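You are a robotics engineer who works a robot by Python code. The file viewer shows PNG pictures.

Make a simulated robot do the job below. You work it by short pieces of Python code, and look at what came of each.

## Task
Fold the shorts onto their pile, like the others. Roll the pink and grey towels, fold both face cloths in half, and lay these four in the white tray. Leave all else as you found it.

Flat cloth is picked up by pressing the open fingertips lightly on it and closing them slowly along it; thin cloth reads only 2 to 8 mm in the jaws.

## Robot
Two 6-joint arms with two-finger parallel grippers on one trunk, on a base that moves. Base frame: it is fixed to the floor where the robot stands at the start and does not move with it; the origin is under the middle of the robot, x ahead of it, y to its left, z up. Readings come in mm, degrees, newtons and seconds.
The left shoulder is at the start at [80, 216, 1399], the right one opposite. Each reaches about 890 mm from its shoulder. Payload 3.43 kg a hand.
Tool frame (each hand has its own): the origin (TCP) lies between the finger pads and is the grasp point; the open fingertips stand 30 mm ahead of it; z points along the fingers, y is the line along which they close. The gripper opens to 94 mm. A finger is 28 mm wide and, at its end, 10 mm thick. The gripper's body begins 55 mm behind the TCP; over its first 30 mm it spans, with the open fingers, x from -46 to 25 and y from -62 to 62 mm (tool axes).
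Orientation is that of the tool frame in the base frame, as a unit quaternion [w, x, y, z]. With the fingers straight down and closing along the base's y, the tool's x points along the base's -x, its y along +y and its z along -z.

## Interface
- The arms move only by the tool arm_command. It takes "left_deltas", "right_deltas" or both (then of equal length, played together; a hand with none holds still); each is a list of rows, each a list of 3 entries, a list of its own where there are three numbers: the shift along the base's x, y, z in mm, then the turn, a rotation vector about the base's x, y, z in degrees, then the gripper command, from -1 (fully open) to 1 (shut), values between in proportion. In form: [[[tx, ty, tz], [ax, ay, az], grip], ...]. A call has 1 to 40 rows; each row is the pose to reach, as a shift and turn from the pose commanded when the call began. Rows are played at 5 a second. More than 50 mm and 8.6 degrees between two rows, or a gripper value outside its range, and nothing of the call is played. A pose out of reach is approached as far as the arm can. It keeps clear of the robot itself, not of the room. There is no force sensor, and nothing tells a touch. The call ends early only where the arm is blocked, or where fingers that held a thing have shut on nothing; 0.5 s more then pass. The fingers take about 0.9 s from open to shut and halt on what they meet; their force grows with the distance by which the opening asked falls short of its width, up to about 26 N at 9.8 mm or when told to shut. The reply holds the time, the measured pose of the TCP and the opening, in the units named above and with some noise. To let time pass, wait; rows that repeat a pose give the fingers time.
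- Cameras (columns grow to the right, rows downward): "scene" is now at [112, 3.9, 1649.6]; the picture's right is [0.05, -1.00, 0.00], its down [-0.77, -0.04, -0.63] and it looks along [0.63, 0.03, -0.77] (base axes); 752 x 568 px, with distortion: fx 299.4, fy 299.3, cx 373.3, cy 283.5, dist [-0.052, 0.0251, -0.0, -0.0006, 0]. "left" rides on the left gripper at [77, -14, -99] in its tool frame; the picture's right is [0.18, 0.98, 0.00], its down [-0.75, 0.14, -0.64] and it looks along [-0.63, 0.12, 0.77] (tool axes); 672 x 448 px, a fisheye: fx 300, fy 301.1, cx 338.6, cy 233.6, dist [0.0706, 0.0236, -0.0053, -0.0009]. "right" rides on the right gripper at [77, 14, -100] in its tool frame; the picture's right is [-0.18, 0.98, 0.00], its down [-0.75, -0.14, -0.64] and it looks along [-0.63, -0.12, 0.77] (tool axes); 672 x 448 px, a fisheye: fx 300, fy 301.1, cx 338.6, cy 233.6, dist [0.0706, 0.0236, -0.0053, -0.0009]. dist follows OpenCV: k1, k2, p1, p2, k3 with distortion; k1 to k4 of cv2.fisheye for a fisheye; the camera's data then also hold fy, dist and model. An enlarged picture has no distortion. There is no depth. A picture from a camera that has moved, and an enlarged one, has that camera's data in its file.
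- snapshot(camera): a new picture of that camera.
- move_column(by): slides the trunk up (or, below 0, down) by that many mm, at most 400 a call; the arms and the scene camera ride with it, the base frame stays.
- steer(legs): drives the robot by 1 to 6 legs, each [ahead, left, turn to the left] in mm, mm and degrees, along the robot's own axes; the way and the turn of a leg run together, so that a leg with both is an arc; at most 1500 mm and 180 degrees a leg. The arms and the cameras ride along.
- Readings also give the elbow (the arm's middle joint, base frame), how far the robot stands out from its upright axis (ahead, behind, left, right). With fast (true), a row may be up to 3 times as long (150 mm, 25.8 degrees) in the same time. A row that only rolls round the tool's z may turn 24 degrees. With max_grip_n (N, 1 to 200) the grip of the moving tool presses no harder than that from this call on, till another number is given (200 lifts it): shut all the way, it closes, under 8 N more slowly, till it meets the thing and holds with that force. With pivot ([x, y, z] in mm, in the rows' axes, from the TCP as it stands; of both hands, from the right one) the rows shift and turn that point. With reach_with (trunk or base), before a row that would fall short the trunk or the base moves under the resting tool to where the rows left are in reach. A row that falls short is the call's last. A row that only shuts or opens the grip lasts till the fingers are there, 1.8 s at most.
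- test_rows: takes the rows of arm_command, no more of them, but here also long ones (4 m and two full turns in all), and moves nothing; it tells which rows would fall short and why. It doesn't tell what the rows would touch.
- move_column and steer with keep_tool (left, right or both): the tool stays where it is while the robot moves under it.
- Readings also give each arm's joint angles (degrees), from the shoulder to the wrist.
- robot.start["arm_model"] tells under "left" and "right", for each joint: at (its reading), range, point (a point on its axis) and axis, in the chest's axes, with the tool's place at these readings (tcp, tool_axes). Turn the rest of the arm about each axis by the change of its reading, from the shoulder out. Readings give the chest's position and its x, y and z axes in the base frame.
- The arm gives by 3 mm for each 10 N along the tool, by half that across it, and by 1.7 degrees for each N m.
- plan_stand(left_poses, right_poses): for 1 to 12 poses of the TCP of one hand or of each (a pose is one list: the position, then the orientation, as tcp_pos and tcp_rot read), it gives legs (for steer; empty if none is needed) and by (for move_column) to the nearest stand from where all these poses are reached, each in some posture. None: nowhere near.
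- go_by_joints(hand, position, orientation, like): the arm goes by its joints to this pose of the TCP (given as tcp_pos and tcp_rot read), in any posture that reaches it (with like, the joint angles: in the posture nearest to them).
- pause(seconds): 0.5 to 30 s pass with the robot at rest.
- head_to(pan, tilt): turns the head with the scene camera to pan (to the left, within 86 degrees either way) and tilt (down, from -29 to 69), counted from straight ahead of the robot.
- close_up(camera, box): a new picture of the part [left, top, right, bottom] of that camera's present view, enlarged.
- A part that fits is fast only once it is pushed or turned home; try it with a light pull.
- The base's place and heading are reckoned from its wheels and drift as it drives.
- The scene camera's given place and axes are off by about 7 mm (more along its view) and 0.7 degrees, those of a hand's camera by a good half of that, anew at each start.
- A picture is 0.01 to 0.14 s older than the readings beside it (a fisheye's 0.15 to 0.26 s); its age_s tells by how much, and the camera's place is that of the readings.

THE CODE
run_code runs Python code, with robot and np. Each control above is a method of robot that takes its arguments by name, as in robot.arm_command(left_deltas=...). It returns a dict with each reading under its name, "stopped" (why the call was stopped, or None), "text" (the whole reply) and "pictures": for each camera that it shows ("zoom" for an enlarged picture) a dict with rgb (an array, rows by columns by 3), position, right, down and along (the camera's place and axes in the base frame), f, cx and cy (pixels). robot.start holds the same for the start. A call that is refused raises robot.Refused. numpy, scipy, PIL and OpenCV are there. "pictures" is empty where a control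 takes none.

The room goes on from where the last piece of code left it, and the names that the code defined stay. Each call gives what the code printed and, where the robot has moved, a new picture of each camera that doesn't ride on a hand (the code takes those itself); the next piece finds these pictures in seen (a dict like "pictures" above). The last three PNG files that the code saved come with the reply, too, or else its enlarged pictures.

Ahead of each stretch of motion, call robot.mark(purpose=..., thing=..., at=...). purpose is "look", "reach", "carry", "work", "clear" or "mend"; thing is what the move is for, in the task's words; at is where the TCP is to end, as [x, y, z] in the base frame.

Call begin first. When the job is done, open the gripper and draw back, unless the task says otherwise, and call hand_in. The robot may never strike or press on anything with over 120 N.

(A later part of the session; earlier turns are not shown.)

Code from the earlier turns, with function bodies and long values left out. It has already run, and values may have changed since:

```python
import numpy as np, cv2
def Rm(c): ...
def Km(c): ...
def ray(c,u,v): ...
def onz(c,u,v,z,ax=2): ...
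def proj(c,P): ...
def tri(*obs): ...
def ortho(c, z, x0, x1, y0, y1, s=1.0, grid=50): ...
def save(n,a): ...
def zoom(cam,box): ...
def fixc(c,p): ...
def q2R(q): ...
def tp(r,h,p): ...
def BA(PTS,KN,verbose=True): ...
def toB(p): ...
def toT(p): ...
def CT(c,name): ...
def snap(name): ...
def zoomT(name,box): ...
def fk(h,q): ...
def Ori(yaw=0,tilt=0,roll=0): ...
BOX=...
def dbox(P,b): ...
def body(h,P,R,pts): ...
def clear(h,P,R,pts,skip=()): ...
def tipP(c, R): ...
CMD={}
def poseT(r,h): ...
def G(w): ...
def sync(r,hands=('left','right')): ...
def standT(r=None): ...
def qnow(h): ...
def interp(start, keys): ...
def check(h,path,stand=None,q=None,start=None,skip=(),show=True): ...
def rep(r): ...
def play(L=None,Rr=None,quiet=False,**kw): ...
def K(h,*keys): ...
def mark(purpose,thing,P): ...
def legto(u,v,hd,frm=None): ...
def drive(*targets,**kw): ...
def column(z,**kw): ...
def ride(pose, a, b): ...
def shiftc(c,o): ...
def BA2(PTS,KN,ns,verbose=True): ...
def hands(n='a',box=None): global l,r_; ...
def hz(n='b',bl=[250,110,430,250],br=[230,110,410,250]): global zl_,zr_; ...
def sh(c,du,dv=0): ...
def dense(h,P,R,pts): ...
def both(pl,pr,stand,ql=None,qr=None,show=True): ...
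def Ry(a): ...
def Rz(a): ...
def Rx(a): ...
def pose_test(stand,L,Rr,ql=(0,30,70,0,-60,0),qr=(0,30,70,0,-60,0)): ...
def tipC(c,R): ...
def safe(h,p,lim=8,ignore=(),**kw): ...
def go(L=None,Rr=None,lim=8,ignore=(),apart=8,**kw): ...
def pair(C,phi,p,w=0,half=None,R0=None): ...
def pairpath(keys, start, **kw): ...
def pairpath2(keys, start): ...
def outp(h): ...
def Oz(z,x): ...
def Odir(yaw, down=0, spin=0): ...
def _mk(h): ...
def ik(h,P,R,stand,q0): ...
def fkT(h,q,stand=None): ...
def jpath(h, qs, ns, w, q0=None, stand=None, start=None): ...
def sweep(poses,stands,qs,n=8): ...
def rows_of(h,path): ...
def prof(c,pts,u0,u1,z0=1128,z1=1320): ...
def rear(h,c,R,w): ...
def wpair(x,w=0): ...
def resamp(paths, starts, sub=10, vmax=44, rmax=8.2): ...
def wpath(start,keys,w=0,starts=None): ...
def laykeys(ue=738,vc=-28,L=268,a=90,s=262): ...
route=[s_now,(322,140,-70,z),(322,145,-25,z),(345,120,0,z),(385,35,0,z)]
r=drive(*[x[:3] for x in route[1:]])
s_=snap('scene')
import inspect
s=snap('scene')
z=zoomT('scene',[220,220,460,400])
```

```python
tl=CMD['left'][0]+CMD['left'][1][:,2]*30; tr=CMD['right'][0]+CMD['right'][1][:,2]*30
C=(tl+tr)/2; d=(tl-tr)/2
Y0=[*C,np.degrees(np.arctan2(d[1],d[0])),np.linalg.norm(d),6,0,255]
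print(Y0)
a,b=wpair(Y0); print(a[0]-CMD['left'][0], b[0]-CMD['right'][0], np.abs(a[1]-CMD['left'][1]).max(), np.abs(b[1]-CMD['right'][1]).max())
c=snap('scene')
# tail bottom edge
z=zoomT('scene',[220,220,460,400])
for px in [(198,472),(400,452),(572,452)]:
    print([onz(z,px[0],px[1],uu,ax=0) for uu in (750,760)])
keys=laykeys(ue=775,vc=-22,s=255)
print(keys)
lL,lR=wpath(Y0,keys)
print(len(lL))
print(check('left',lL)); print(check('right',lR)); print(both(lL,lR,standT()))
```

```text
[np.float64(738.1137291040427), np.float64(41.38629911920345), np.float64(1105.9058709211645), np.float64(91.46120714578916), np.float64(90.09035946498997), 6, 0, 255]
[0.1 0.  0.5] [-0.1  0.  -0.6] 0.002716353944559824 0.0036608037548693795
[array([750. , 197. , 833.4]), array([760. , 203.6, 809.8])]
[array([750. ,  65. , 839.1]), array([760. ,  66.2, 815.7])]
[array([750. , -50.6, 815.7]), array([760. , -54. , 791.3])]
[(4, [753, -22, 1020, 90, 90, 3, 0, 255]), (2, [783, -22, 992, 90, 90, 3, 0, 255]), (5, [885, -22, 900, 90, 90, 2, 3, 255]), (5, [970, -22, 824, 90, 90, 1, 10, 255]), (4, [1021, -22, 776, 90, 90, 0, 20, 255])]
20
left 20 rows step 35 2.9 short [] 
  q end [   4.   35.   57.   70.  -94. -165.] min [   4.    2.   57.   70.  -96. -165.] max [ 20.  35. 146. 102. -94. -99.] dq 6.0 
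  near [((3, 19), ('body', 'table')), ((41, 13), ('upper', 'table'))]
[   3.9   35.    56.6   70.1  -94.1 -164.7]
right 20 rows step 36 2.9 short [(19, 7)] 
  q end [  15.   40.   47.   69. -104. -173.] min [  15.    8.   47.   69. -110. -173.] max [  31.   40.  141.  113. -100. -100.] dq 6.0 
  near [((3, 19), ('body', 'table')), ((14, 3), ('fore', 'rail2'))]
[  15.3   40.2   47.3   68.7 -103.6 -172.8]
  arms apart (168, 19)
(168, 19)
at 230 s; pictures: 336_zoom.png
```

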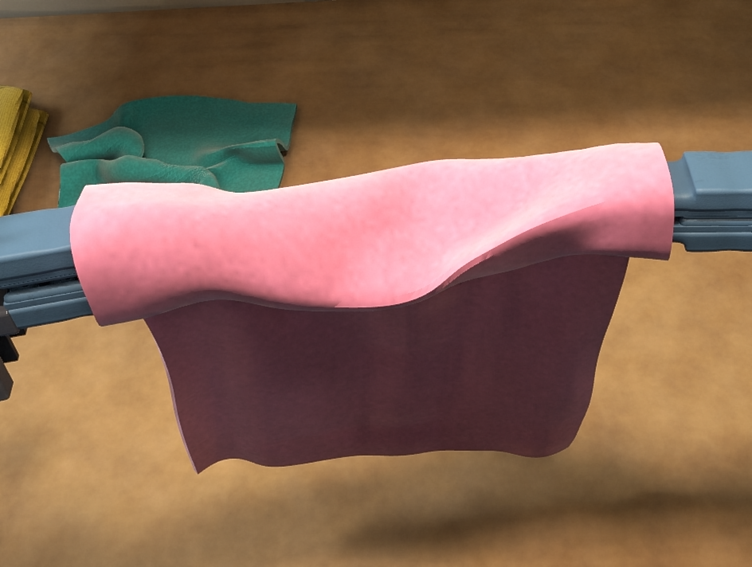

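```python
def Rpalm(h,pitch=8,yaw=0):
    # fingers along +u, camera outward
    return Odir(yaw,pitch,-90 if h=='left' else 90)
for h in ('left','right'): print(h,np.round(Rpalm(h),2))
import io,contextlib
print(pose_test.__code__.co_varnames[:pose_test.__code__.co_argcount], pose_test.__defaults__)
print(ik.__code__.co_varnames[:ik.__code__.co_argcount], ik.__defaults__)
print(np.round(Odir(0,0,90),2))
```

```text
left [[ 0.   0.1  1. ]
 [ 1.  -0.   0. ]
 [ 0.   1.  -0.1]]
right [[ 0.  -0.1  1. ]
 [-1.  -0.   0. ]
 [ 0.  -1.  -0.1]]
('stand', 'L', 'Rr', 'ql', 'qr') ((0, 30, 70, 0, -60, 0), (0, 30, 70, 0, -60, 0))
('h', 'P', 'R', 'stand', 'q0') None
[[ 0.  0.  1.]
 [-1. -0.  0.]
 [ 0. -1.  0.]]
at 230 s; pictures: none, as the robot has not moved
```

```python
st=standT()
print(ik('left',np.array([1050,40,825.]),Rpalm('left'),st,np.array([0,30,70,70,-60,-90.])))
for j in robot.start['arm_model']['left']['joints'] if isinstance(robot.start['arm_model']['left'],dict) and 'joints' in robot.start['arm_model']['left'] else [robot.start['arm_model']['left']]: print(j)
```

```text
(array([-28.9,  13.3,  90.2, -55.1, -36. , -36.3]), np.float64(0.0), array([[ 465.5,  252.5, 1261.9],
       [ 465.5,  252.4, 1160. ],
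       [ 569.7,  194.5,  815.8],
       [ 663.6,  142.1,  803.4],
       [ 847. ,   39.8,  853.6],
       [ 916.3,   39.8,  843.9]]))
{'at': [26.41, 14.41, 0.0, 99.14, -0.06, -113.6, -26.41], 'range': [[-107.0, 107.0], [-66.0, 124.0], [0.0, 0.0], [2.0, 147.0], [-164.0, 164.0], [-115.0, 115.0], [-172.0, 172.0]], 'point': [[79.6, 215.5, 102.1], [79.7, 215.5, 0.2], [103.9, 227.6, -105.1], [192.6, 271.6, -341.6], [289.3, 319.6, -334.9], [466.6, 407.6, -248.5], [466.5, 407.7, -318.5]], 'axis': [[-0.0002, -0.0001, 1.0], [0.4447, -0.8957, 0.0], [0.0, 0.0, 0.0], [0.4447, -0.8957, 0.0], [-0.821, -0.4076, -0.3998], [0.4451, -0.8955, -0.0009], [0.001, -0.0005, 1.0]], 'slides': [False, False, False, False, False, False, False], 'tcp': [466.4, 407.7, -453.5], 'tool_axes': [[-1.0, -0.0003, 0.001], [-0.0003, 1.0, 0.0005], [-0.001, 0.0005, -1.0]]}
at 230 s; pictures: none, as the robot has not moved
```

```python
def palm(h,u,v,z,yaw=30,pitch=0,w=70):
    # (u,v,z): point on the palm plane under the finger tips
    sg=1 if h=='left' else -1
    R=Odir(-sg*yaw,pitch,-90*sg)
    up=R[:,1]*sg
    P=np.array([u,v,z],float)+up*50-R[:,2]*30
    return [P,R,w]
vc=-22
for stand in [standT(),(standT()[0],standT()[1],-0.2,1220)]:
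  for yaw in (0,20,35,50):
    print('--',stand[3],yaw)
    for h,sg in (('left',1),('right',-1)):
        off=60 if yaw==0 else 30
        q=np.array([-20,13,90,-40,-36,-50.])
        out=[]
        for u in (1150,1050,950,850,780):
            p=palm(h,u,vc+sg*off,780,yaw)
            r=ik(h,p[0],p[1],stand,q); q=r[0]
            out.append((u,np.round(q).astype(int).tolist(),round(float(r[1]))))
        print(h,out)
```

```text
-- 1159.7999999999997 0
left [(1150, [-25, 24, 71, -81, -26, -10], 0), (1050, [-31, 9, 92, -73, -33, -20], 0), (950, [-40, -4, 107, -76, -42, -19], 0), (850, [-55, -15, 117, -82, -56, -15], 0), (780, [-69, -20, 121, -86, -70, -11], 0)]
right [(1150, [-12, 17, 81, -58, -14, -33], 0), (1050, [-16, 1, 101, -52, -20, -39], 0), (950, [-21, -14, 116, -61, -24, -31], 0), (850, [-33, -29, 126, -78, -33, -14], 0), (780, [-50, -38, 131, -88, -50, -4], 0)]
-- 1159.7999999999997 20
left [(1150, [-19, 22, 73, 6, -5, -96], 0), (1050, [-24, 7, 94, -21, -12, -69], 0), (950, [-32, -7, 110, -44, -17, -48], 0), (850, [-45, -20, 121, -68, -27, -24], 0), (780, [-60, -27, 125, -80, -41, -13], 0)]
right [(1150, [-6, 18, 79, -116, 16, 27], 0), (1050, [-7, 2, 100, -133, 18, 44], 0), (950, [-10, -14, 116, -140, 16, 51], 0), (850, [-16, -30, 127, -149, 8, 59], 0), (780, [-26, -41, 132, -85, -6, -5], 0)]
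-- 1159.7999999999997 35
left [(1150, [-12, 25, 69, -99, 23, 10], 0), (1050, [-15, 8, 93, -118, 22, 30], 0), (950, [-20, -7, 110, -131, 19, 42], 0), (850, [-30, -21, 122, -153, 12, 64], 0), (780, [-42, -31, 128, -227, 10, 137], 256)]
right [(1150, [1, 23, 72, -97, 36, 8], 0), (1050, [1, 6, 95, -105, 38, 19], 0), (950, [1, -10, 112, -106, 38, 21], 0), (850, [2, -26, 125, -101, 38, 14], 0), (780, [4, -38, 131, -93, 39, 4], 0)]
-- 1159.7999999999997 50
left [(1150, [-7, 31, 58, -89, 43, -1], 0), (1050, [-8, 13, 86, -100, 42, 14], 0), (950, [-11, -2, 105, -105, 41, 20], 0), (850, [-15, -18, 119, -106, 36, 19], 0), (780, [-21, -29, 127, -103, 29, 15], 0)]
right [(1150, [5, 31, 58, -90, 56, -1], 0), (1050, [7, 13, 86, -96, 57, 11], 0), (950, [9, -2, 105, -98, 60, 15], 0), (850, [13, -18, 119, -96, 63, 13], 0), (780, [18, -30, 127, -93, 68, 8], 0)]
-- 1220 0
left [(1150, [-25, 25, 57, -105, -27, 17], 0), (1050, [-31, 9, 81, -90, -32, 0], 0), (950, [-40, -4, 96, -88, -41, -3], 0), (850, [-55, -15, 106, -89, -55, -1], 0), (780, [-69, -20, 110, -90, -70, 0], 0)]
right [(1150, [-12, 18, 69, -106, -13, 17], 0), (1050, [-16, 1, 90, -85, -15, -6], 0), (950, [-21, -14, 105, -86, -21, -4], 0), (850, [-33, -28, 115, -94, -33, 5], 0), (780, [-50, -36, 119, -96, -50, 9], 0)]
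-- 1220 20
left [(1150, [-19, 24, 59, -4, 7, -86], 0), (1050, [-24, 7, 83, -85, -4, -5], 0), (950, [-32, -7, 99, -81, -12, -10], 0), (850, [-45, -19, 110, -90, -25, 0], 0), (780, [-60, -26, 114, -93, -40, 3], 0)]
right [(1150, [-6, 19, 67, -74, 15, -16], 0), (1050, [-7, 2, 89, -96, 13, 6], 0), (950, [-10, -14, 105, -98, 10, 8], 0), (850, [-16, -29, 116, -53, 5, -37], 0), (780, [-26, -39, 120, 33, 11, -123], 0)]
-- 1220 35
left [(1150, [-12, 27, 55, -71, 24, -21], 0), (1050, [-15, 8, 82, -90, 19, 0], 0), (950, [-20, -7, 99, -98, 15, 8], 0), (850, [-30, -21, 111, -86, 5, -4], 0), (780, [-42, -30, 116, -119, -8, 29], 0)]
right [(1150, [1, 24, 59, -81, 37, -12], 0), (1050, [1, 6, 84, -91, 36, 1], 0), (950, [1, -10, 102, -92, 37, 3], 0), (850, [2, -25, 114, -88, 37, -3], 0), (780, [4, -37, 119, -81, 39, -12], 0)]
-- 1220 50
left [(1150, [-7, 35, 40, -75, 45, -21], 0), (1050, [-8, 14, 74, -88, 42, -3], 0), (950, [-11, -3, 94, -92, 39, 3], 0), (850, [-15, -18, 108, -91, 35, 1], 0), (780, [-21, -28, 115, -84, 29, -6], 0)]
right [(1150, [5, 35, 40, -80, 57, -17], 0), (1050, [7, 14, 74, -89, 57, -2], 0), (950, [9, -3, 94, -91, 59, 2], 0), (850, [13, -18, 109, -90, 63, 1], 0), (780, [18, -29, 116, -89, 68, -3], 0)]
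at 230 s; pictures: none, as the robot has not moved
```

```python
ue=790; vc=-14; L=275
keys=[(4,[ue-22,vc,740+L+12,90,90,3,0,255]),(2,[ue+8,vc,740+L-16,90,90,3,0,255]),(5,[ue+110,vc,740+L-110,90,90,2,3,255]),(5,[ue+195,vc,740+L-190,90,90,1,10,254]),(4,[ue+L-36,vc,778,90,90,0,21,252])]
lL,lR=wpath(Y0,keys)
Y1=keys[-1][1]
mark('work','pink towel',lL[-1][0])
r=go(lL,lR,lim=4)
print(r['stopped'])
hands('a'); z=zoomT('scene',[230,200,530,425]); save('z',z['rgb'])
```

```text
left 20 rows step 31 3.3 short [] 
  q end [   5.   37.   54.   69.  -95. -162.] min [   5.    5.   54.   69.  -97. -162.] max [ 20.  37. 145. 103. -95. -99.] dq 6.0 
  near [((6, 19), ('body', 'table')), ((41, 12), ('upper', 'table'))]
right 20 rows step 32 3.3 short [] 
  q end [  14.   41.   46.   68. -102. -170.] min [  14.   10.   46.   68. -108. -170.] max [  29.   41.  141.  111.  -99. -100.] dq 6.0 
  near [((6, 19), ('body', 'table')), ((23, 2), ('fore', 'rail2'))]
  arms apart (168, 19)
left [1028.9  103.6  788.4] err [-0.1 -0.4 -0.4] rot 0.2 w 7.8 q [   4.   37.   55.   69.  -94. -162.]
right [1029.7 -132.8  788.5] err [ 0.7 -0.7 -0.3] rot 0.4 w 3.7 q [  14.   42.   46.   68. -103. -170.]
stand [ 385.4   36.5   -0.2 1159.8] t 234.3 stopped None
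None
at 234 s; pictures: scene, a.png, z.png
```

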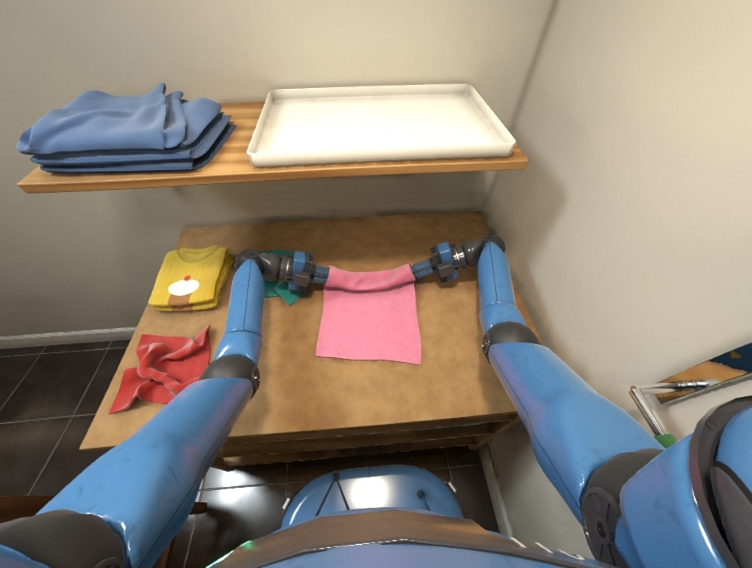

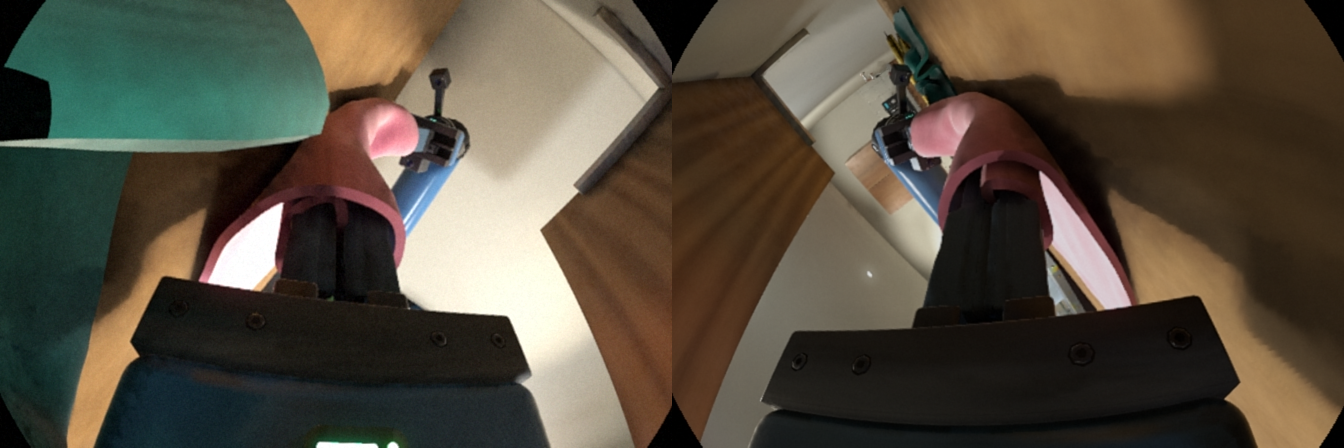

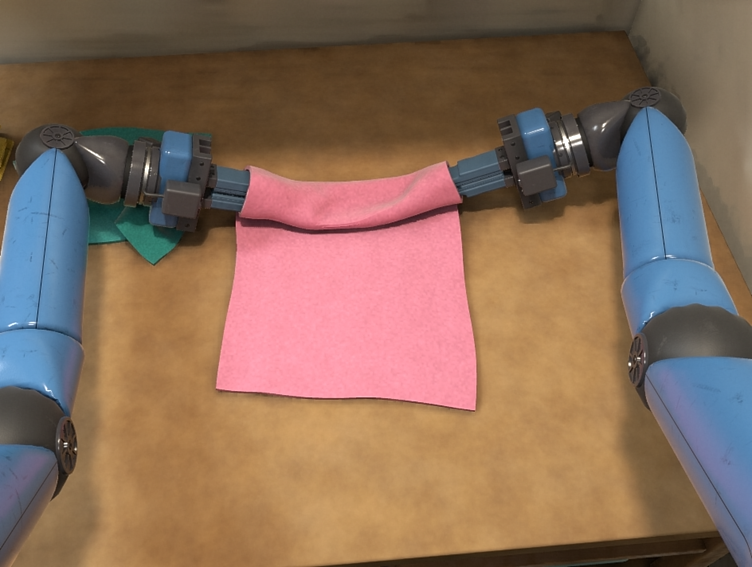

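```python
L0,R0=wpair(Y1)
def sh(p,d,w=None): return [p[0]+np.array(d,float),p[1],p[2] if w is None else w]
pL=[sh(L0,(0,0,0),13)]+[sh(L0,(0,dv,dz),13) for dv,dz in ((3,0),(12,0),(26,0),(42,1),(58,3),(70,8))]
pR=[sh(R0,(0,0,0),13)]+[sh(R0,(0,-dv,dz),13) for dv,dz in ((1,0),(6,0),(16,0),(32,1),(50,3),(64,8))]
mark('clear','pink towel',pL[-1][0])
r=go(pL,pR,lim=4)
hands('a'); z=zoomT('scene',[270,230,470,380]); save('z',z['rgb'])
```

```text
left 7 rows step 16 0.0 short [] 
  q end [  12.   39.   52.   69. -101. -165.] min [   5.   37.   52.   69. -101. -165.] max [  12.   39.   55.   69.  -95. -162.] dq 2.0 
  near [((6, 0), ('body', 'table'))]
right 7 rows step 18 0.0 short [(4, 6), (5, 13), (6, 16)] 
  q end [  20.   47.   37.   66. -107. -175.] min [  14.   41.   37.   66. -107. -175.] max [  20.   47.   46.   68. -102. -169.] dq 3.0 
  near [((6, 0), ('body', 'table')), ((27, 6), ('fore', 'wall'))]
  arms apart (168, 0)
NOT PLAYED
Traceback (most recent call last):
  File "code112", line 6, in <module>
    r=go(pL,pR,lim=4)
  File "code59", line 20, in go
    if not ok: print('NOT PLAYED'); raise SystemExit
                                    ^^^^^^^^^^^^^^^^
SystemExit
at 234 s; pictures: none, as the robot has not moved
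```

```python
def wd(h,base,steps,w=13):
    sg=1 if h=='left' else -1
    out=[]
    tip=base[0]+base[1][:,2]*30
    for dv,dz,ds in steps:
        R=base[1]@Rz(-sg*ds) 
        out.append([tipC(tip+np.array([0,sg*dv,dz]),R),R,w])
    return out
print(np.abs(wd('left',L0,[(0,0,5)])[0][1]-Odir(-90,21,247)).max(), np.abs(wd('right',R0,[(0,0,5)])[0][1]-Odir(90,21,-247)).max())
pL=wd('left',L0,[(0,0,0),(3,0,0),(12,0,0),(26,0,0),(42,1,1),(58,3,3),(70,8,5)])
pR=wd('right',R0,[(0,0,0),(1,0,0),(6,0,0),(16,0,1),(32,1,3),(48,3,5),(58,8,8)])
mark('clear','pink towel',pL[-1][0])
r=go(pL,pR,lim=4)
hands('a'); z=zoomT('scene',[270,230,470,380]); save('z',z['rgb'])
```

```text
1.1102230246251565e-16 1.1102230246251565e-16
left 7 rows step 16 2.0 short [] 
  q end [  12.   39.   52.   69. -101. -160.] min [   5.   37.   52.   69. -101. -164.] max [  12.   39.   55.   69.  -95. -160.] dq 2.0 
  near [((6, 0), ('body', 'table'))]
right 7 rows step 16 3.0 short [] 
  q end [  19.   46.   39.   66. -106. -166.] min [  14.   41.   39.   66. -106. -170.] max [  19.   46.   46.   68. -102. -166.] dq 3.0 
  near [((6, 0), ('body', 'table')), ((33, 6), ('fore', 'wall'))]
  arms apart (168, 0)
left [1029.5  173.7  796.9] err [ 0.5 -0.3  0.1] rot 0.3 w 12.4 q [  11.   39.   52.   69. -101. -160.]
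right [1029.2 -191.   796.6] err [ 0.2 -1.  -0.2] rot 0.1 w 12.7 q [  20.   46.   39.   66. -107. -166.]
stand [ 385.5   36.6   -0.2 1159.8] t 236.6 stopped None
at 237 s; pictures: scene, a.png, z.png
```

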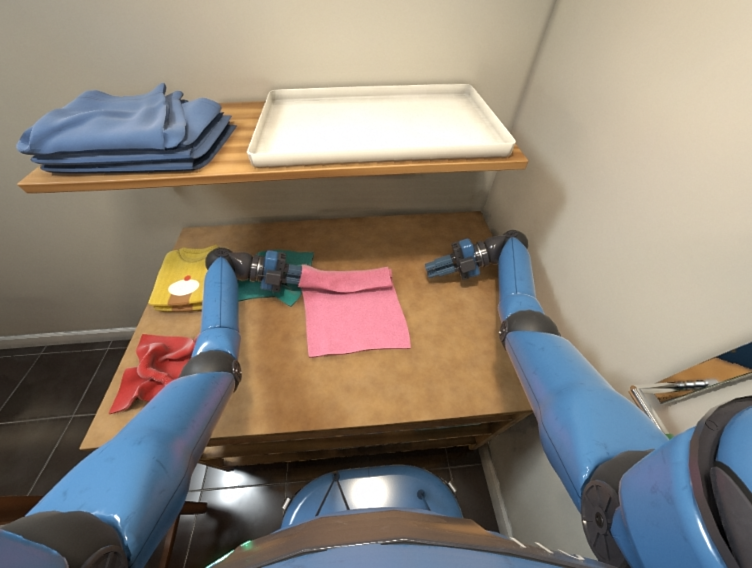

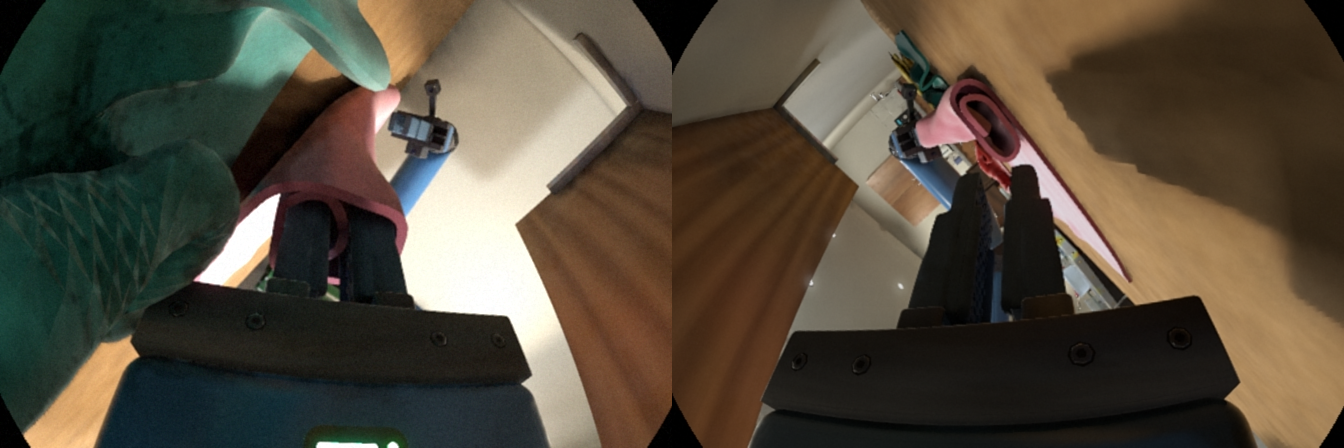

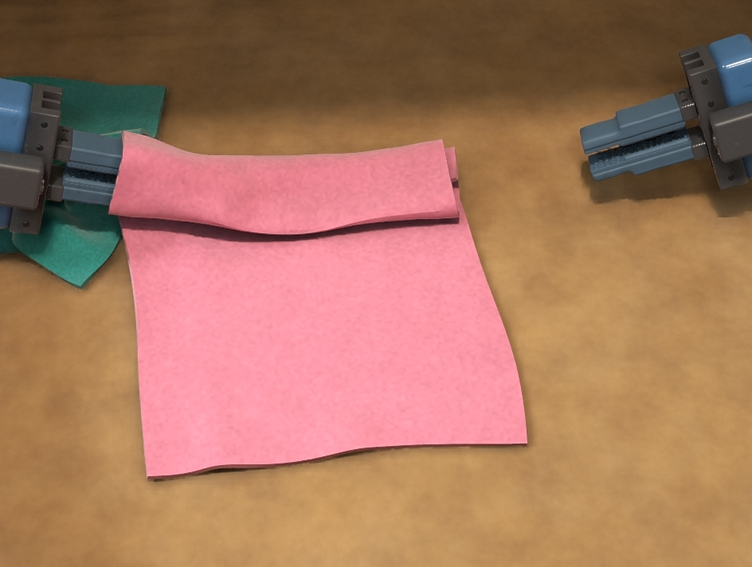

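```python
zr=zoomT('right',[240,40,400,200]); save('zr',zr['rgb'])
c=snap('scene')
o=ortho(c,745,760,1160,-200,300,2,50); save('o',o)
zl=zoomT('left',[230,120,450,320]); save('zl',zl['rgb'])
```

```text
at 237 s; pictures: zr.png, o.png, zl.png
```

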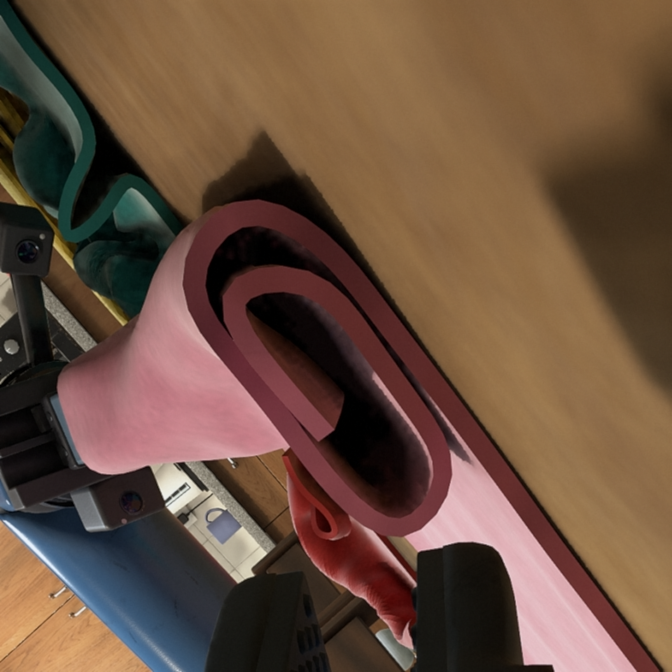

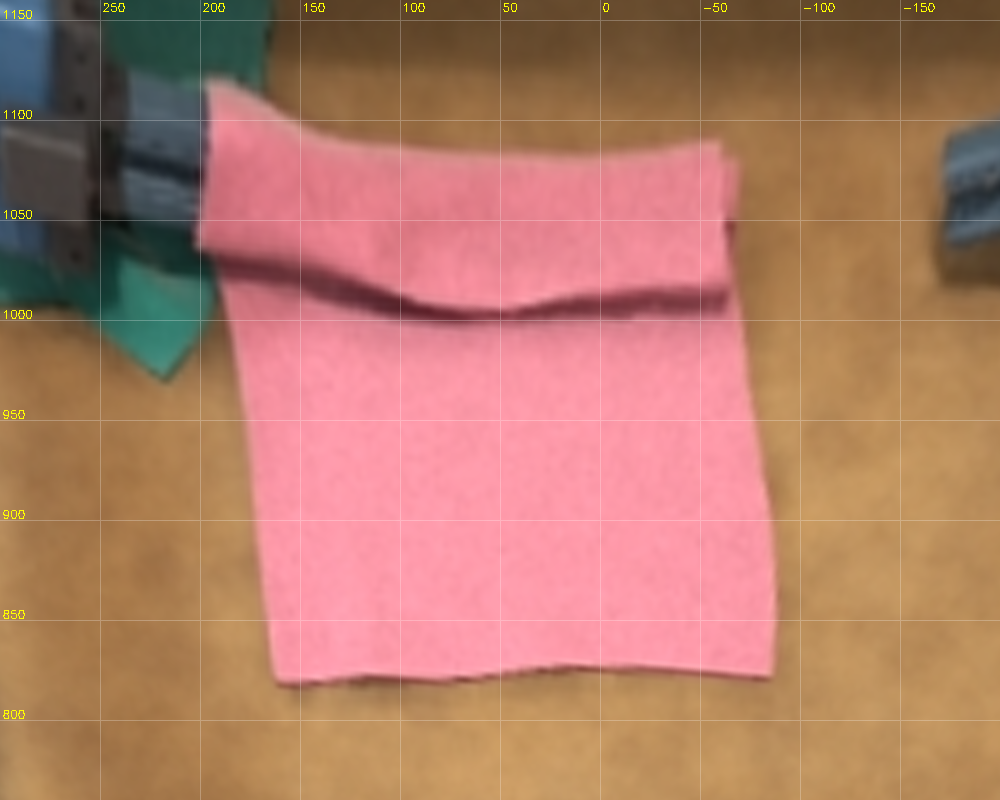

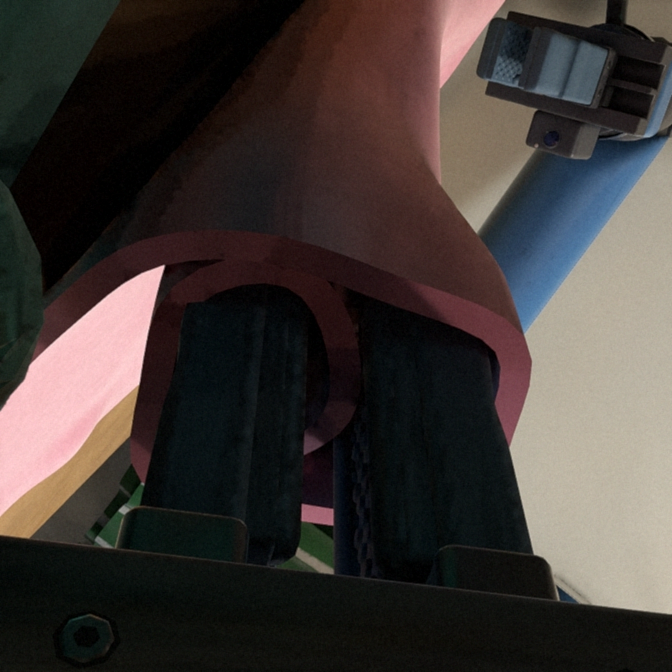

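```python
def lowtip(c,R,w):
    # TCP so that the middle of the lowest fingertip's outer edge is over c[:2] and its lowest corner at c[2]
    s=-np.sign(R[2,1]); e=R@np.array([0,s*(w/2+10),30.])
    P=np.array(c,float)-e; P[2]+=abs(R[2,0])*12
    return [P,R,w]
def palm(h,u,v,z,yaw=42,th=6,w=72):
    sg=1 if h=='left' else -1
    R=Ry(th)@Odir(-sg*yaw,0,-90*sg)
    P=np.array([u,v,z],float)+R[:,1]*sg*50-R[:,2]*30
    return [P,R,w]
print(np.round(Ry(6)@np.array([1,0,0]),2))
st=standT()
for ga,de,s in ((0,28,255),(20,26,260),(30,26,262)):
    R=Odir(90-ga,de,-s); p=lowtip((1035,-15,754),R,13)
    print(ga,de,s,np.round(ik('right',p[0],R,st,np.array(qnow('right')))[0]))
for yaw in (40,48):
  for h,sg in (('left',1),('right',-1)):
    q=np.array(qnow(h)); out=[]
    for u in (1140,1050,950,850,780):
        p=palm(h,u,55+sg*24,755,yaw); r=ik(h,p[0],p[1],st,q); q=r[0]
        out.append((u,np.round(q).astype(int).tolist(),round(float(r[1]))))
    print(yaw,h,out)
```

```text
[ 1.   0.  -0.1]
0 28 255 [   3.   39.   54.   62.  -95. -164.]
20 26 260 [   3.   25.   77.   61.  -80. -152.]
30 26 262 [   1.   19.   85.   56.  -72. -145.]
40 left [(1140, [-2, 24, 69, 79, -38, -166], 0), (1050, [-3, 9, 91, 71, -40, -155], 0), (950, [-4, -7, 109, 68, -39, -152], 0), (850, [-6, -23, 122, 70, -37, -155], 0), (780, [-9, -35, 128, 76, -32, -162], 0)]
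40 right [(1140, [-7, 25, 68, 78, -34, -165], 0), (1050, [-8, 10, 90, 68, -35, -153], 0), (950, [-11, -6, 108, 63, -33, -147], 0), (850, [-16, -22, 121, 62, -28, -147], 0), (780, [-23, -33, 127, 63, -20, -149], 0)]
48 left [(1140, [0, 28, 61, 85, -48, -172], 5), (1050, [0, 12, 86, 78, -50, -162], 0), (950, [0, -4, 105, 75, -51, -158], 0), (850, [1, -20, 119, 77, -50, -160], 0), (780, [1, -31, 126, 81, -50, -166], 0)]
48 right [(1140, [-4, 29, 60, 85, -44, -172], 5), (1050, [-5, 13, 85, 76, -45, -160], 0), (950, [-6, -3, 104, 72, -45, -155], 0), (850, [-9, -19, 118, 73, -42, -156], 0), (780, [-12, -30, 126, 76, -37, -161], 0)]
at 237 s; pictures: none, as the robot has not moved
```

```python
R=Odir(70,26,-260)
hp=lowtip((1036,-12,754.5),R,13)
Rm=Odir(80,24,-253)
pR=K('right',(3,lowtip((1033,-85,781),Rm,13)[0],Rm,13),(2,lowtip((1036,-25,776),R,13)[0],R,13),(1,lowtip((1036,-14,764),R,13)[0],R,13),(1,hp[0],R,13))
L1=CMD['left']; zt=L1[1][:,2]
pL=[list(L1)]*len(pR)+[[L1[0]-zt*d+np.array([0,0,dz]),L1[1],13] for d,dz in ((0,0),(6,-1),(18,-3),(34,-5),(50,-5),(62,-3))]
pR=pR+[pR[-1]]*(len(pL)-len(pR))
mark('mend','pink towel',hp[0])
r=go(pL,pR,lim=4,ignore=())
hands('a'); z=zoomT('scene',[250,230,450,380]); save('z',z['rgb'])
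```

```text
left 13 rows step 16 0 short [] 
  q end [  17.   42.   50.   69. -107. -161.] min [  12.   39.   50.   69. -107. -161.] max [  17.   42.   52.   69. -101. -160.] dq 1.0 
  near [((14, 0), ('body', 'table'))]
right 13 rows step 34 4.8 short [] 
  q end [   3.   25.   77.   61.  -80. -152.] min [   3.   25.   51.   61. -104. -161.] max [  17.   41.   79.   68.  -80. -150.] dq 9.0 
  near [((9, 6), ('body', 'table'))]
  arms apart (140, 7)
left [1029.5  231.8  815.6] err [ 0.5 -0.1 -0.4] rot 0.3 w 12.7 q [  17.   42.   49.   69. -106. -162.]
right [1032.2  -32.2  784.3] err [ 0.3 -0.5  0.2] rot 0.2 w 12.1 q [   3.   25.   77.   61.  -80. -152.]
stand [ 385.3   36.9   -0.2 1159.8] t 239.6 stopped None
Traceback (most recent call last):
  File "code23", line 8, in hands
    l=snap('left'); r_=snap('right'); save(n,np.hstack([l['rgb'],r_['rgb']]))
  File "code13", line 10, in snap
    def snap(name): return CT(robot.snapshot(camera=name)['pictures'][name],name)
                           ~~^^^^^^^^^^^^^^^^^^^^^^^^^^^^^^^^^^^^^^^^^^^^^^^^^^^^
  File "code13", line 7, in CT
    c=fixc(c,CAL[name])
  File "code12", line 4, in fixc
    c=dict(c); R=Rm(c); U,_,V=np.linalg.svd(R); R=U@V
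                 ~~^^^
TypeError: 'numpy.ndarray' object is not callable
at 240 s; pictures: scene
```

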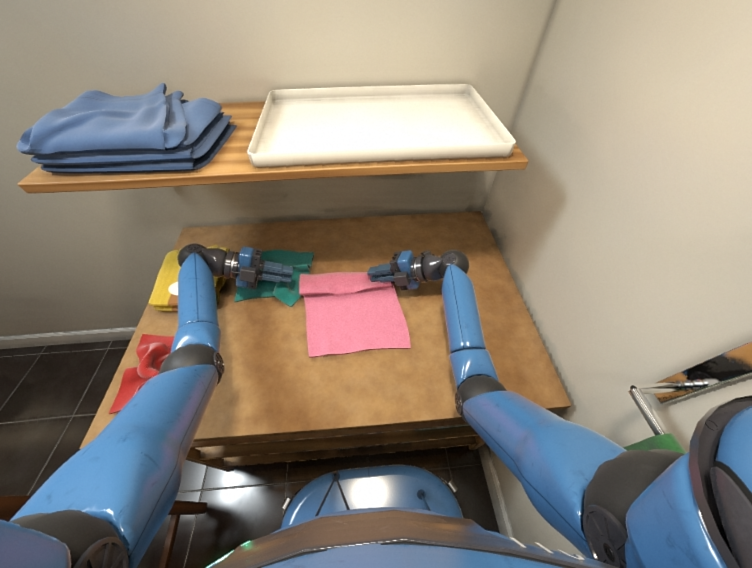

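```python
import dis
dis.dis(fixc)
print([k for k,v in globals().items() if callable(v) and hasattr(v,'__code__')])
```

```text
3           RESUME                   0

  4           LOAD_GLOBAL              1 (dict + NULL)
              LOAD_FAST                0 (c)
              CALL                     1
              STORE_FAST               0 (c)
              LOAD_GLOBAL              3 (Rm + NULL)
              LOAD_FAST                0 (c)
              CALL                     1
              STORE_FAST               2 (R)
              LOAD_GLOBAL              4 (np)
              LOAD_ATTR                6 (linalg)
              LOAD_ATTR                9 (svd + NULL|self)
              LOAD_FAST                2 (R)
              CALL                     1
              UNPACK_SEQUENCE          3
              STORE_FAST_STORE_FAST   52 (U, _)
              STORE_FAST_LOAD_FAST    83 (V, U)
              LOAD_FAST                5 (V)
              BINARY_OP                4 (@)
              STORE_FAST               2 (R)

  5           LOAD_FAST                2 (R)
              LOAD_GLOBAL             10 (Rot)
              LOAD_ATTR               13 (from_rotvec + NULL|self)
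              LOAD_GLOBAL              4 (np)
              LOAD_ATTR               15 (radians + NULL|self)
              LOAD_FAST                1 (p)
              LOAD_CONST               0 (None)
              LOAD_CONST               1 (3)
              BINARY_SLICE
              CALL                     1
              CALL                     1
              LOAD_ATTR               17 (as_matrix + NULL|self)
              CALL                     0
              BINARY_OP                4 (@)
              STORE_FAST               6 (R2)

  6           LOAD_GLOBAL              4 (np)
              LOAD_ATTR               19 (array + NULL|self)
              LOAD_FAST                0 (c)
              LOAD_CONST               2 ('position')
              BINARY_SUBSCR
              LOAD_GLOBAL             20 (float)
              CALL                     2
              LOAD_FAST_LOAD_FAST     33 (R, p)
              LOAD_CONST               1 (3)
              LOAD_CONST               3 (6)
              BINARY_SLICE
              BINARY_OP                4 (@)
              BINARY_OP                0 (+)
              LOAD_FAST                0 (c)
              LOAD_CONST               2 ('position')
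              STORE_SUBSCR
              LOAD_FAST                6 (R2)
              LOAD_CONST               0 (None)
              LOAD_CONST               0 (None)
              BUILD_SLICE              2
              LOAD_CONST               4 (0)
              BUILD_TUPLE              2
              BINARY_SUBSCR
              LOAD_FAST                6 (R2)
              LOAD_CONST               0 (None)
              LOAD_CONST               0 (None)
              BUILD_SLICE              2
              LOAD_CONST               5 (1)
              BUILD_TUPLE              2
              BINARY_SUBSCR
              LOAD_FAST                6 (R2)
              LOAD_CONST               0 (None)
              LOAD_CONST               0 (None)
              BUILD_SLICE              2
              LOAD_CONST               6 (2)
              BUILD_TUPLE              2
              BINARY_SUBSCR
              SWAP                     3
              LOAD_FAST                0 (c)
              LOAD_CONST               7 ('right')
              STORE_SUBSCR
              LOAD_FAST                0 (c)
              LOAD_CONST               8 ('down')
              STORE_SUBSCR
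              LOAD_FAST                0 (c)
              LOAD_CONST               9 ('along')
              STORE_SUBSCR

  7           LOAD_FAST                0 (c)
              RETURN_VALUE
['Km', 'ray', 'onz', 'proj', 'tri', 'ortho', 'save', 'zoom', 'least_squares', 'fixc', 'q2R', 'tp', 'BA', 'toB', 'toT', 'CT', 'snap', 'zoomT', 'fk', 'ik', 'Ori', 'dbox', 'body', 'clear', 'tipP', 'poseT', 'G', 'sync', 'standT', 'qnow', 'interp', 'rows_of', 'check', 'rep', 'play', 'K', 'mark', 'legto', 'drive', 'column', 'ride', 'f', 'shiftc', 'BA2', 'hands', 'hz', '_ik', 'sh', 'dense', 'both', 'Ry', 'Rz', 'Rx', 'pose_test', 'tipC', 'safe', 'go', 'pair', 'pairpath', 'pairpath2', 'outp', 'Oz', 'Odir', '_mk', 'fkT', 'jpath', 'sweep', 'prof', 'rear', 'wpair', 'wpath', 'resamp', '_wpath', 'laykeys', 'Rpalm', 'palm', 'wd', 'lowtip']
at 240 s; pictures: none, as the robot has not moved
```

```python
def Rm(c): return np.column_stack([np.array(c['right'],float),np.array(c['down'],float),np.array(c['along'],float)])
import builtins,types
def gl(co):
    s={i.argval for i in dis.get_instructions(co) if i.opname=='LOAD_GLOBAL'}
    for k in co.co_consts:
        if isinstance(k,types.CodeType): s|=gl(k)
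    return s
used=set()
for k,v in list(globals().items()):
    if isinstance(v,types.FunctionType) and v.__code__.co_filename.startswith('code'): used|=gl(v.__code__)
print({u:type(globals().get(u)).__name__ for u in sorted(used) if not hasattr(builtins,u)})
hands('a'); z=zoomT('scene',[250,230,450,380]); save('z',z['rgb'])
zl=zoomT('left',[240,40,440,240]); save('zl',zl['rgb'])
```

```text
{'CAL': 'dict', 'CMD': 'dict', 'CT': 'function', 'G': 'function', 'HALF': 'float', 'K': 'function', 'LIM': 'ndarray', 'Odir': 'function', 'Ori': 'function', 'Oz': 'function', 'PchipInterpolator': 'type', 'R0L': 'ndarray', 'R0R': 'ndarray', 'RT': 'ndarray', 'Rm': 'function', 'Rot': 'type', 'Rx': 'function', 'Ry': 'function', 'Rz': 'function', 'Slerp': 'type', '_wpath': 'function', 'body': 'function', 'both': 'function', 'check': 'function', 'clear': 'function', 'dense': 'function', 'dis': 'module', 'fixc': 'function', 'fk': 'function', 'fkT': 'function', 'gl': 'function', 'ik': 'function', 'l': 'dict', 'least_squares': 'function', 'np': 'module', 'onz': 'function', 'pair': 'function', 'play': 'function', 'proj': 'function', 'q2R': 'function', 'qnow': 'function', 'r_': 'dict', 'resamp': 'function', 'ride': 'function', 'robot': 'Robot', 'rows_of': 'function', 'safe': 'function', 'save': 'function', 'shiftc': 'function', 'snap': 'function', 'standT': 'function', 'tipC': 'function', 'toT': 'function', 'tri': 'function', 'types': 'module', 'wpair': 'function', 'zl_': 'dict', 'zoom': 'function', 'zoomT': 'function', 'zr_': 'dict'}
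at 240 s; pictures: a.png, z.png, zl.png
```

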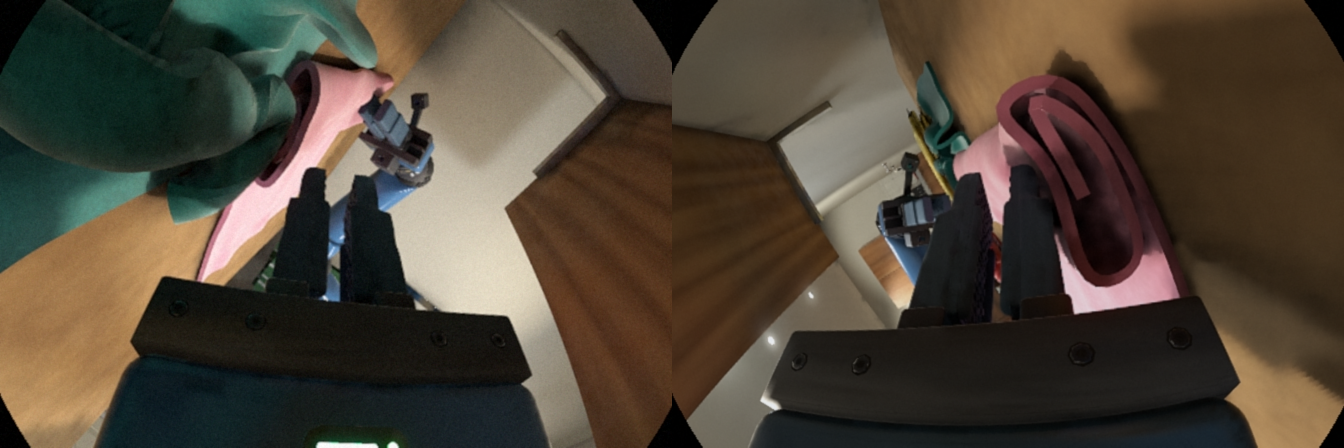

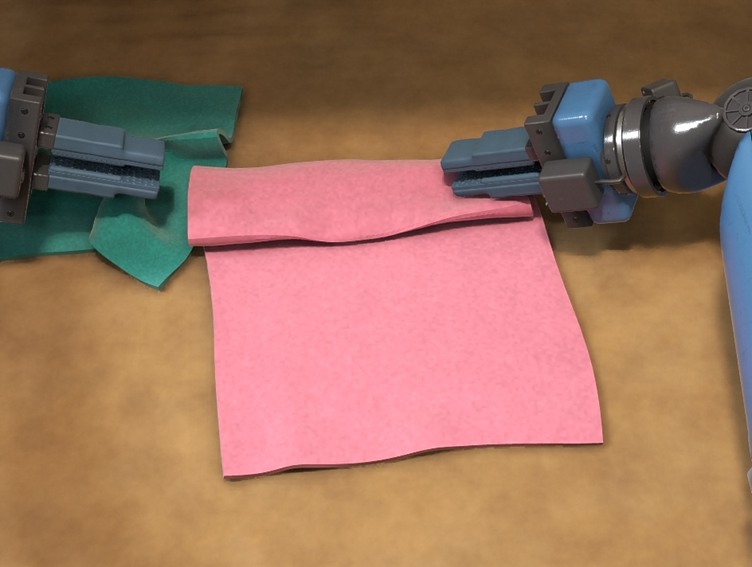

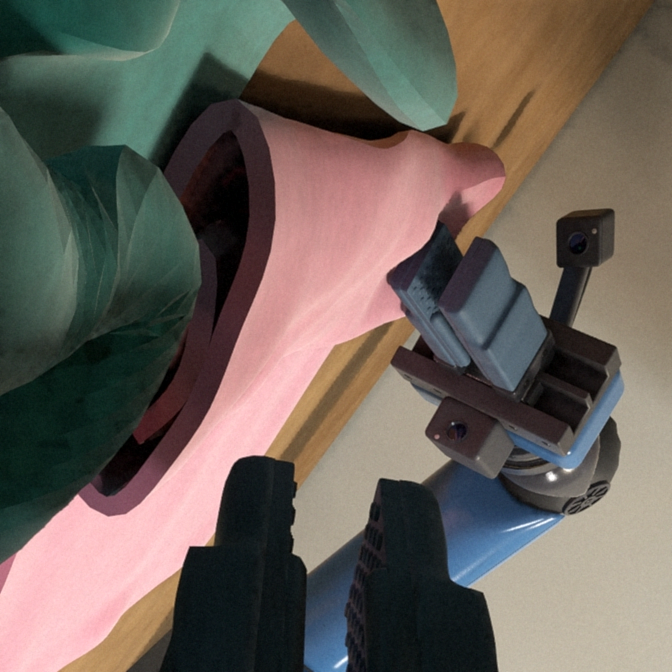

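```python
def palms(u,v,z,off=26,yaw=40,th=6,w=70): return palm('left',u,v+off,z,yaw,th,w),palm('right',u,v-off,z,yaw,th,w)
def PK(keys):
    # keys: (n,(poseL,poseR))
    return K('left',*[(n,*p[0]) for n,p in keys]),K('right',*[(n,*p[1]) for n,p in keys])
a0=palms(1100,62,775,off=45,yaw=55,th=9,w=60)
up=( [CMD['left'][0]+np.array([8,-20,4]),CMD['left'][1],13],[CMD['right'][0]+np.array([0,0,18]),CMD['right'][1],13])
keys=[(1,up),(5,a0),(3,palms(1135,62,764)),(2,palms(1132,62,750.5))]
pL,pR=PK(keys)
mark('reach','pink towel',pL[-1][0])
r=go(pL,pR,lim=3)
pL,pR=PK([(4,palms(1052,55,756))])
mark('work','pink towel',pL[-1][0])
r=go(pL,pR,lim=3)
hands('a'); z=zoomT('scene',[250,230,450,380]); save('z',z['rgb'])
```

```text
left 11 rows step 22 7.6 short [] 
  q end [  -1.   23.   70.   79.  -39. -166.] min [  -1.   23.   50.   69. -105. -166.] max [  15.   43.   72.   81.  -39. -158.] dq 9.0 
  near [((4, 10), ('body', 'table'))]
right 11 rows step 18 5.1 short [] 
  q end [  -8.   24.   69.   78.  -33. -165.] min [  -8.   24.   69.   60.  -82. -165.] max [   3.   26.   80.   80.  -33. -149.] dq 8.0 
  near [((4, 10), ('body', 'table'))]
  arms apart (31, 8)
left [1114.2  107.1  802.5] err [-0.2 -0.2 -0.1] rot 0.1 w 70.1 q [  -2.   23.   70.   79.  -39. -166.]
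right [1115.2   15.9  802.9] err [ 0.8 -0.8  0.3] rot 0.4 w 69.8 q [  -7.   24.   69.   77.  -34. -164.]
stand [ 385.2   36.7   -0.2 1159.8] t 242.4 stopped None
left 4 rows step 20 0 short [] 
  q end [  -3.    9.   91.   71.  -40. -155.] min [  -3.    9.   76.   71.  -40. -163.] max [  -2.   19.   91.   77.  -40. -155.] dq 5.0 
  near [((5, 0), ('body', 'table'))]
right 4 rows step 20 0 short [] 
  q end [  -8.   10.   89.   68.  -35. -153.] min [  -8.   10.   75.   68.  -35. -161.] max [  -8.   20.   89.   75.  -34. -153.] dq 5.0 
  near [((5, 0), ('body', 'table'))]
  arms apart (31, 0)
left [1034.6   99.6  808.4] err [ 0.2 -0.7  0.3] rot 0.2 w 70.1 q [  -3.    9.   90.   70.  -40. -155.]
right [1034.4    8.9  808.4] err [ 0.  -0.8  0.3] rot 0.4 w 69.8 q [  -8.   10.   90.   67.  -36. -152.]
stand [ 384.9   36.5   -0.2 1159.8] t 243.7 stopped None
at 244 s; pictures: scene, a.png, z.png
```

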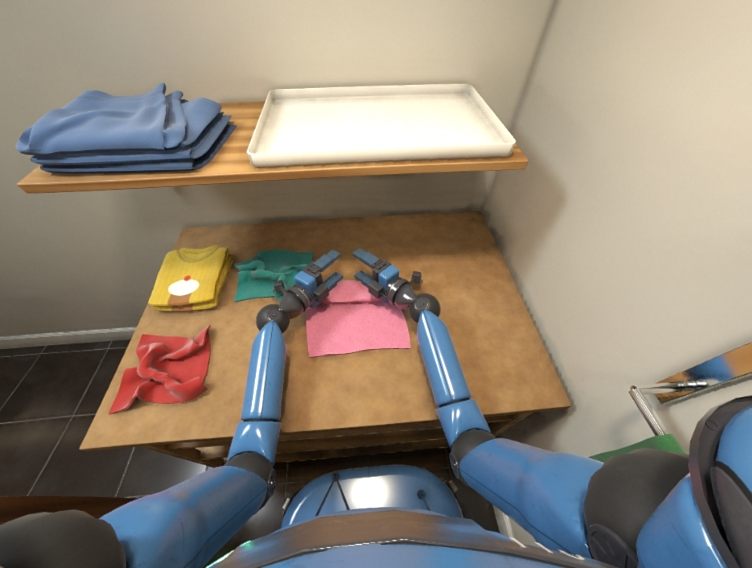

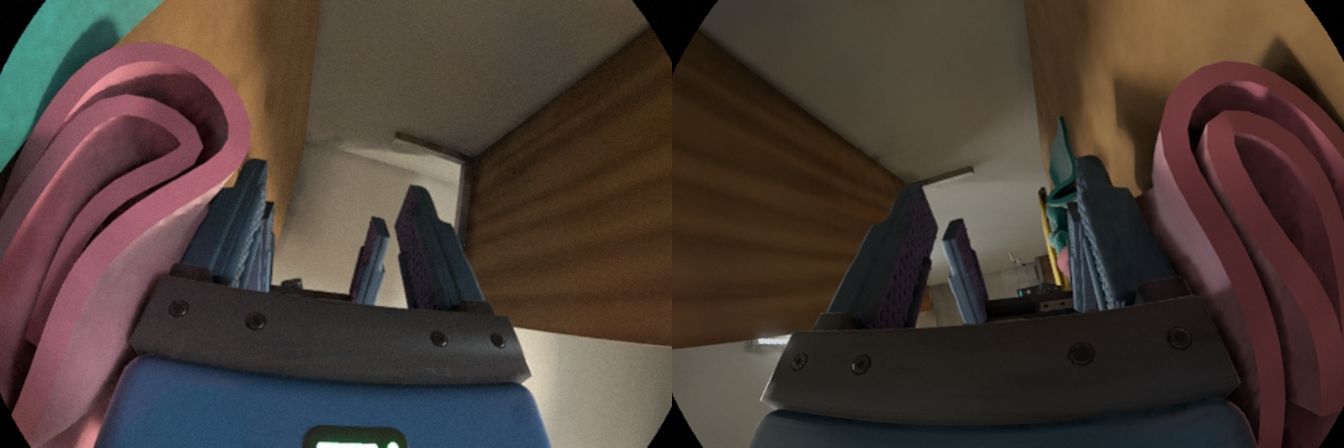

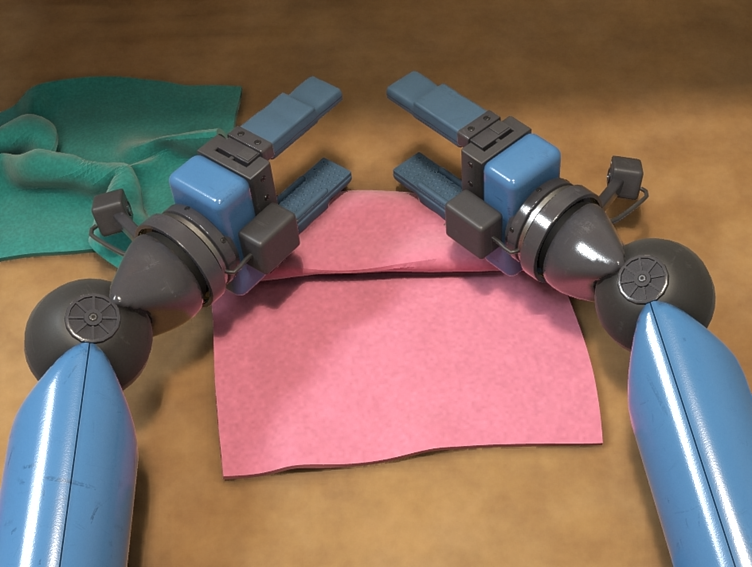

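```python
pL,pR=PK([(4,palms(980,49,761)),(4,palms(912,43,764.5))])
mark('work','pink towel',pL[-1][0])
r=go(pL,pR,lim=3)
hands('a'); z=zoomT('scene',[250,250,450,400]); save('z',z['rgb'])
```

```text
left 8 rows step 18 0 short [] 
  q end [  -6.  -13.  116.   64.  -38. -148.] min [  -6.  -13.   94.   64.  -40. -154.] max [  -3.    6.  116.   69.  -38. -148.] dq 4.0 
  near [((11, 0), ('body', 'table'))]
right 8 rows step 18 0 short [] 
  q end [ -10.  -12.  115.   62.  -35. -146.] min [ -10.  -12.   93.   62.  -36. -151.] max [  -8.    7.  115.   66.  -35. -146.] dq 4.0 
  near [((11, 0), ('body', 'table'))]
  arms apart (31, 0)
left [895.3  87.7 816.5] err [ 0.9 -0.6 -0.1] rot 0.2 w 70.1 q [  -7.  -12.  116.   64.  -37. -148.]
right [895.3  -3.5 816.2] err [ 1.  -1.2 -0.4] rot 0.2 w 69.8 q [  -9.  -12.  115.   62.  -36. -146.]
stand [ 385.9   36.6   -0.2 1159.8] t 246.0 stopped None
at 246 s; pictures: scene, a.png, z.png
```

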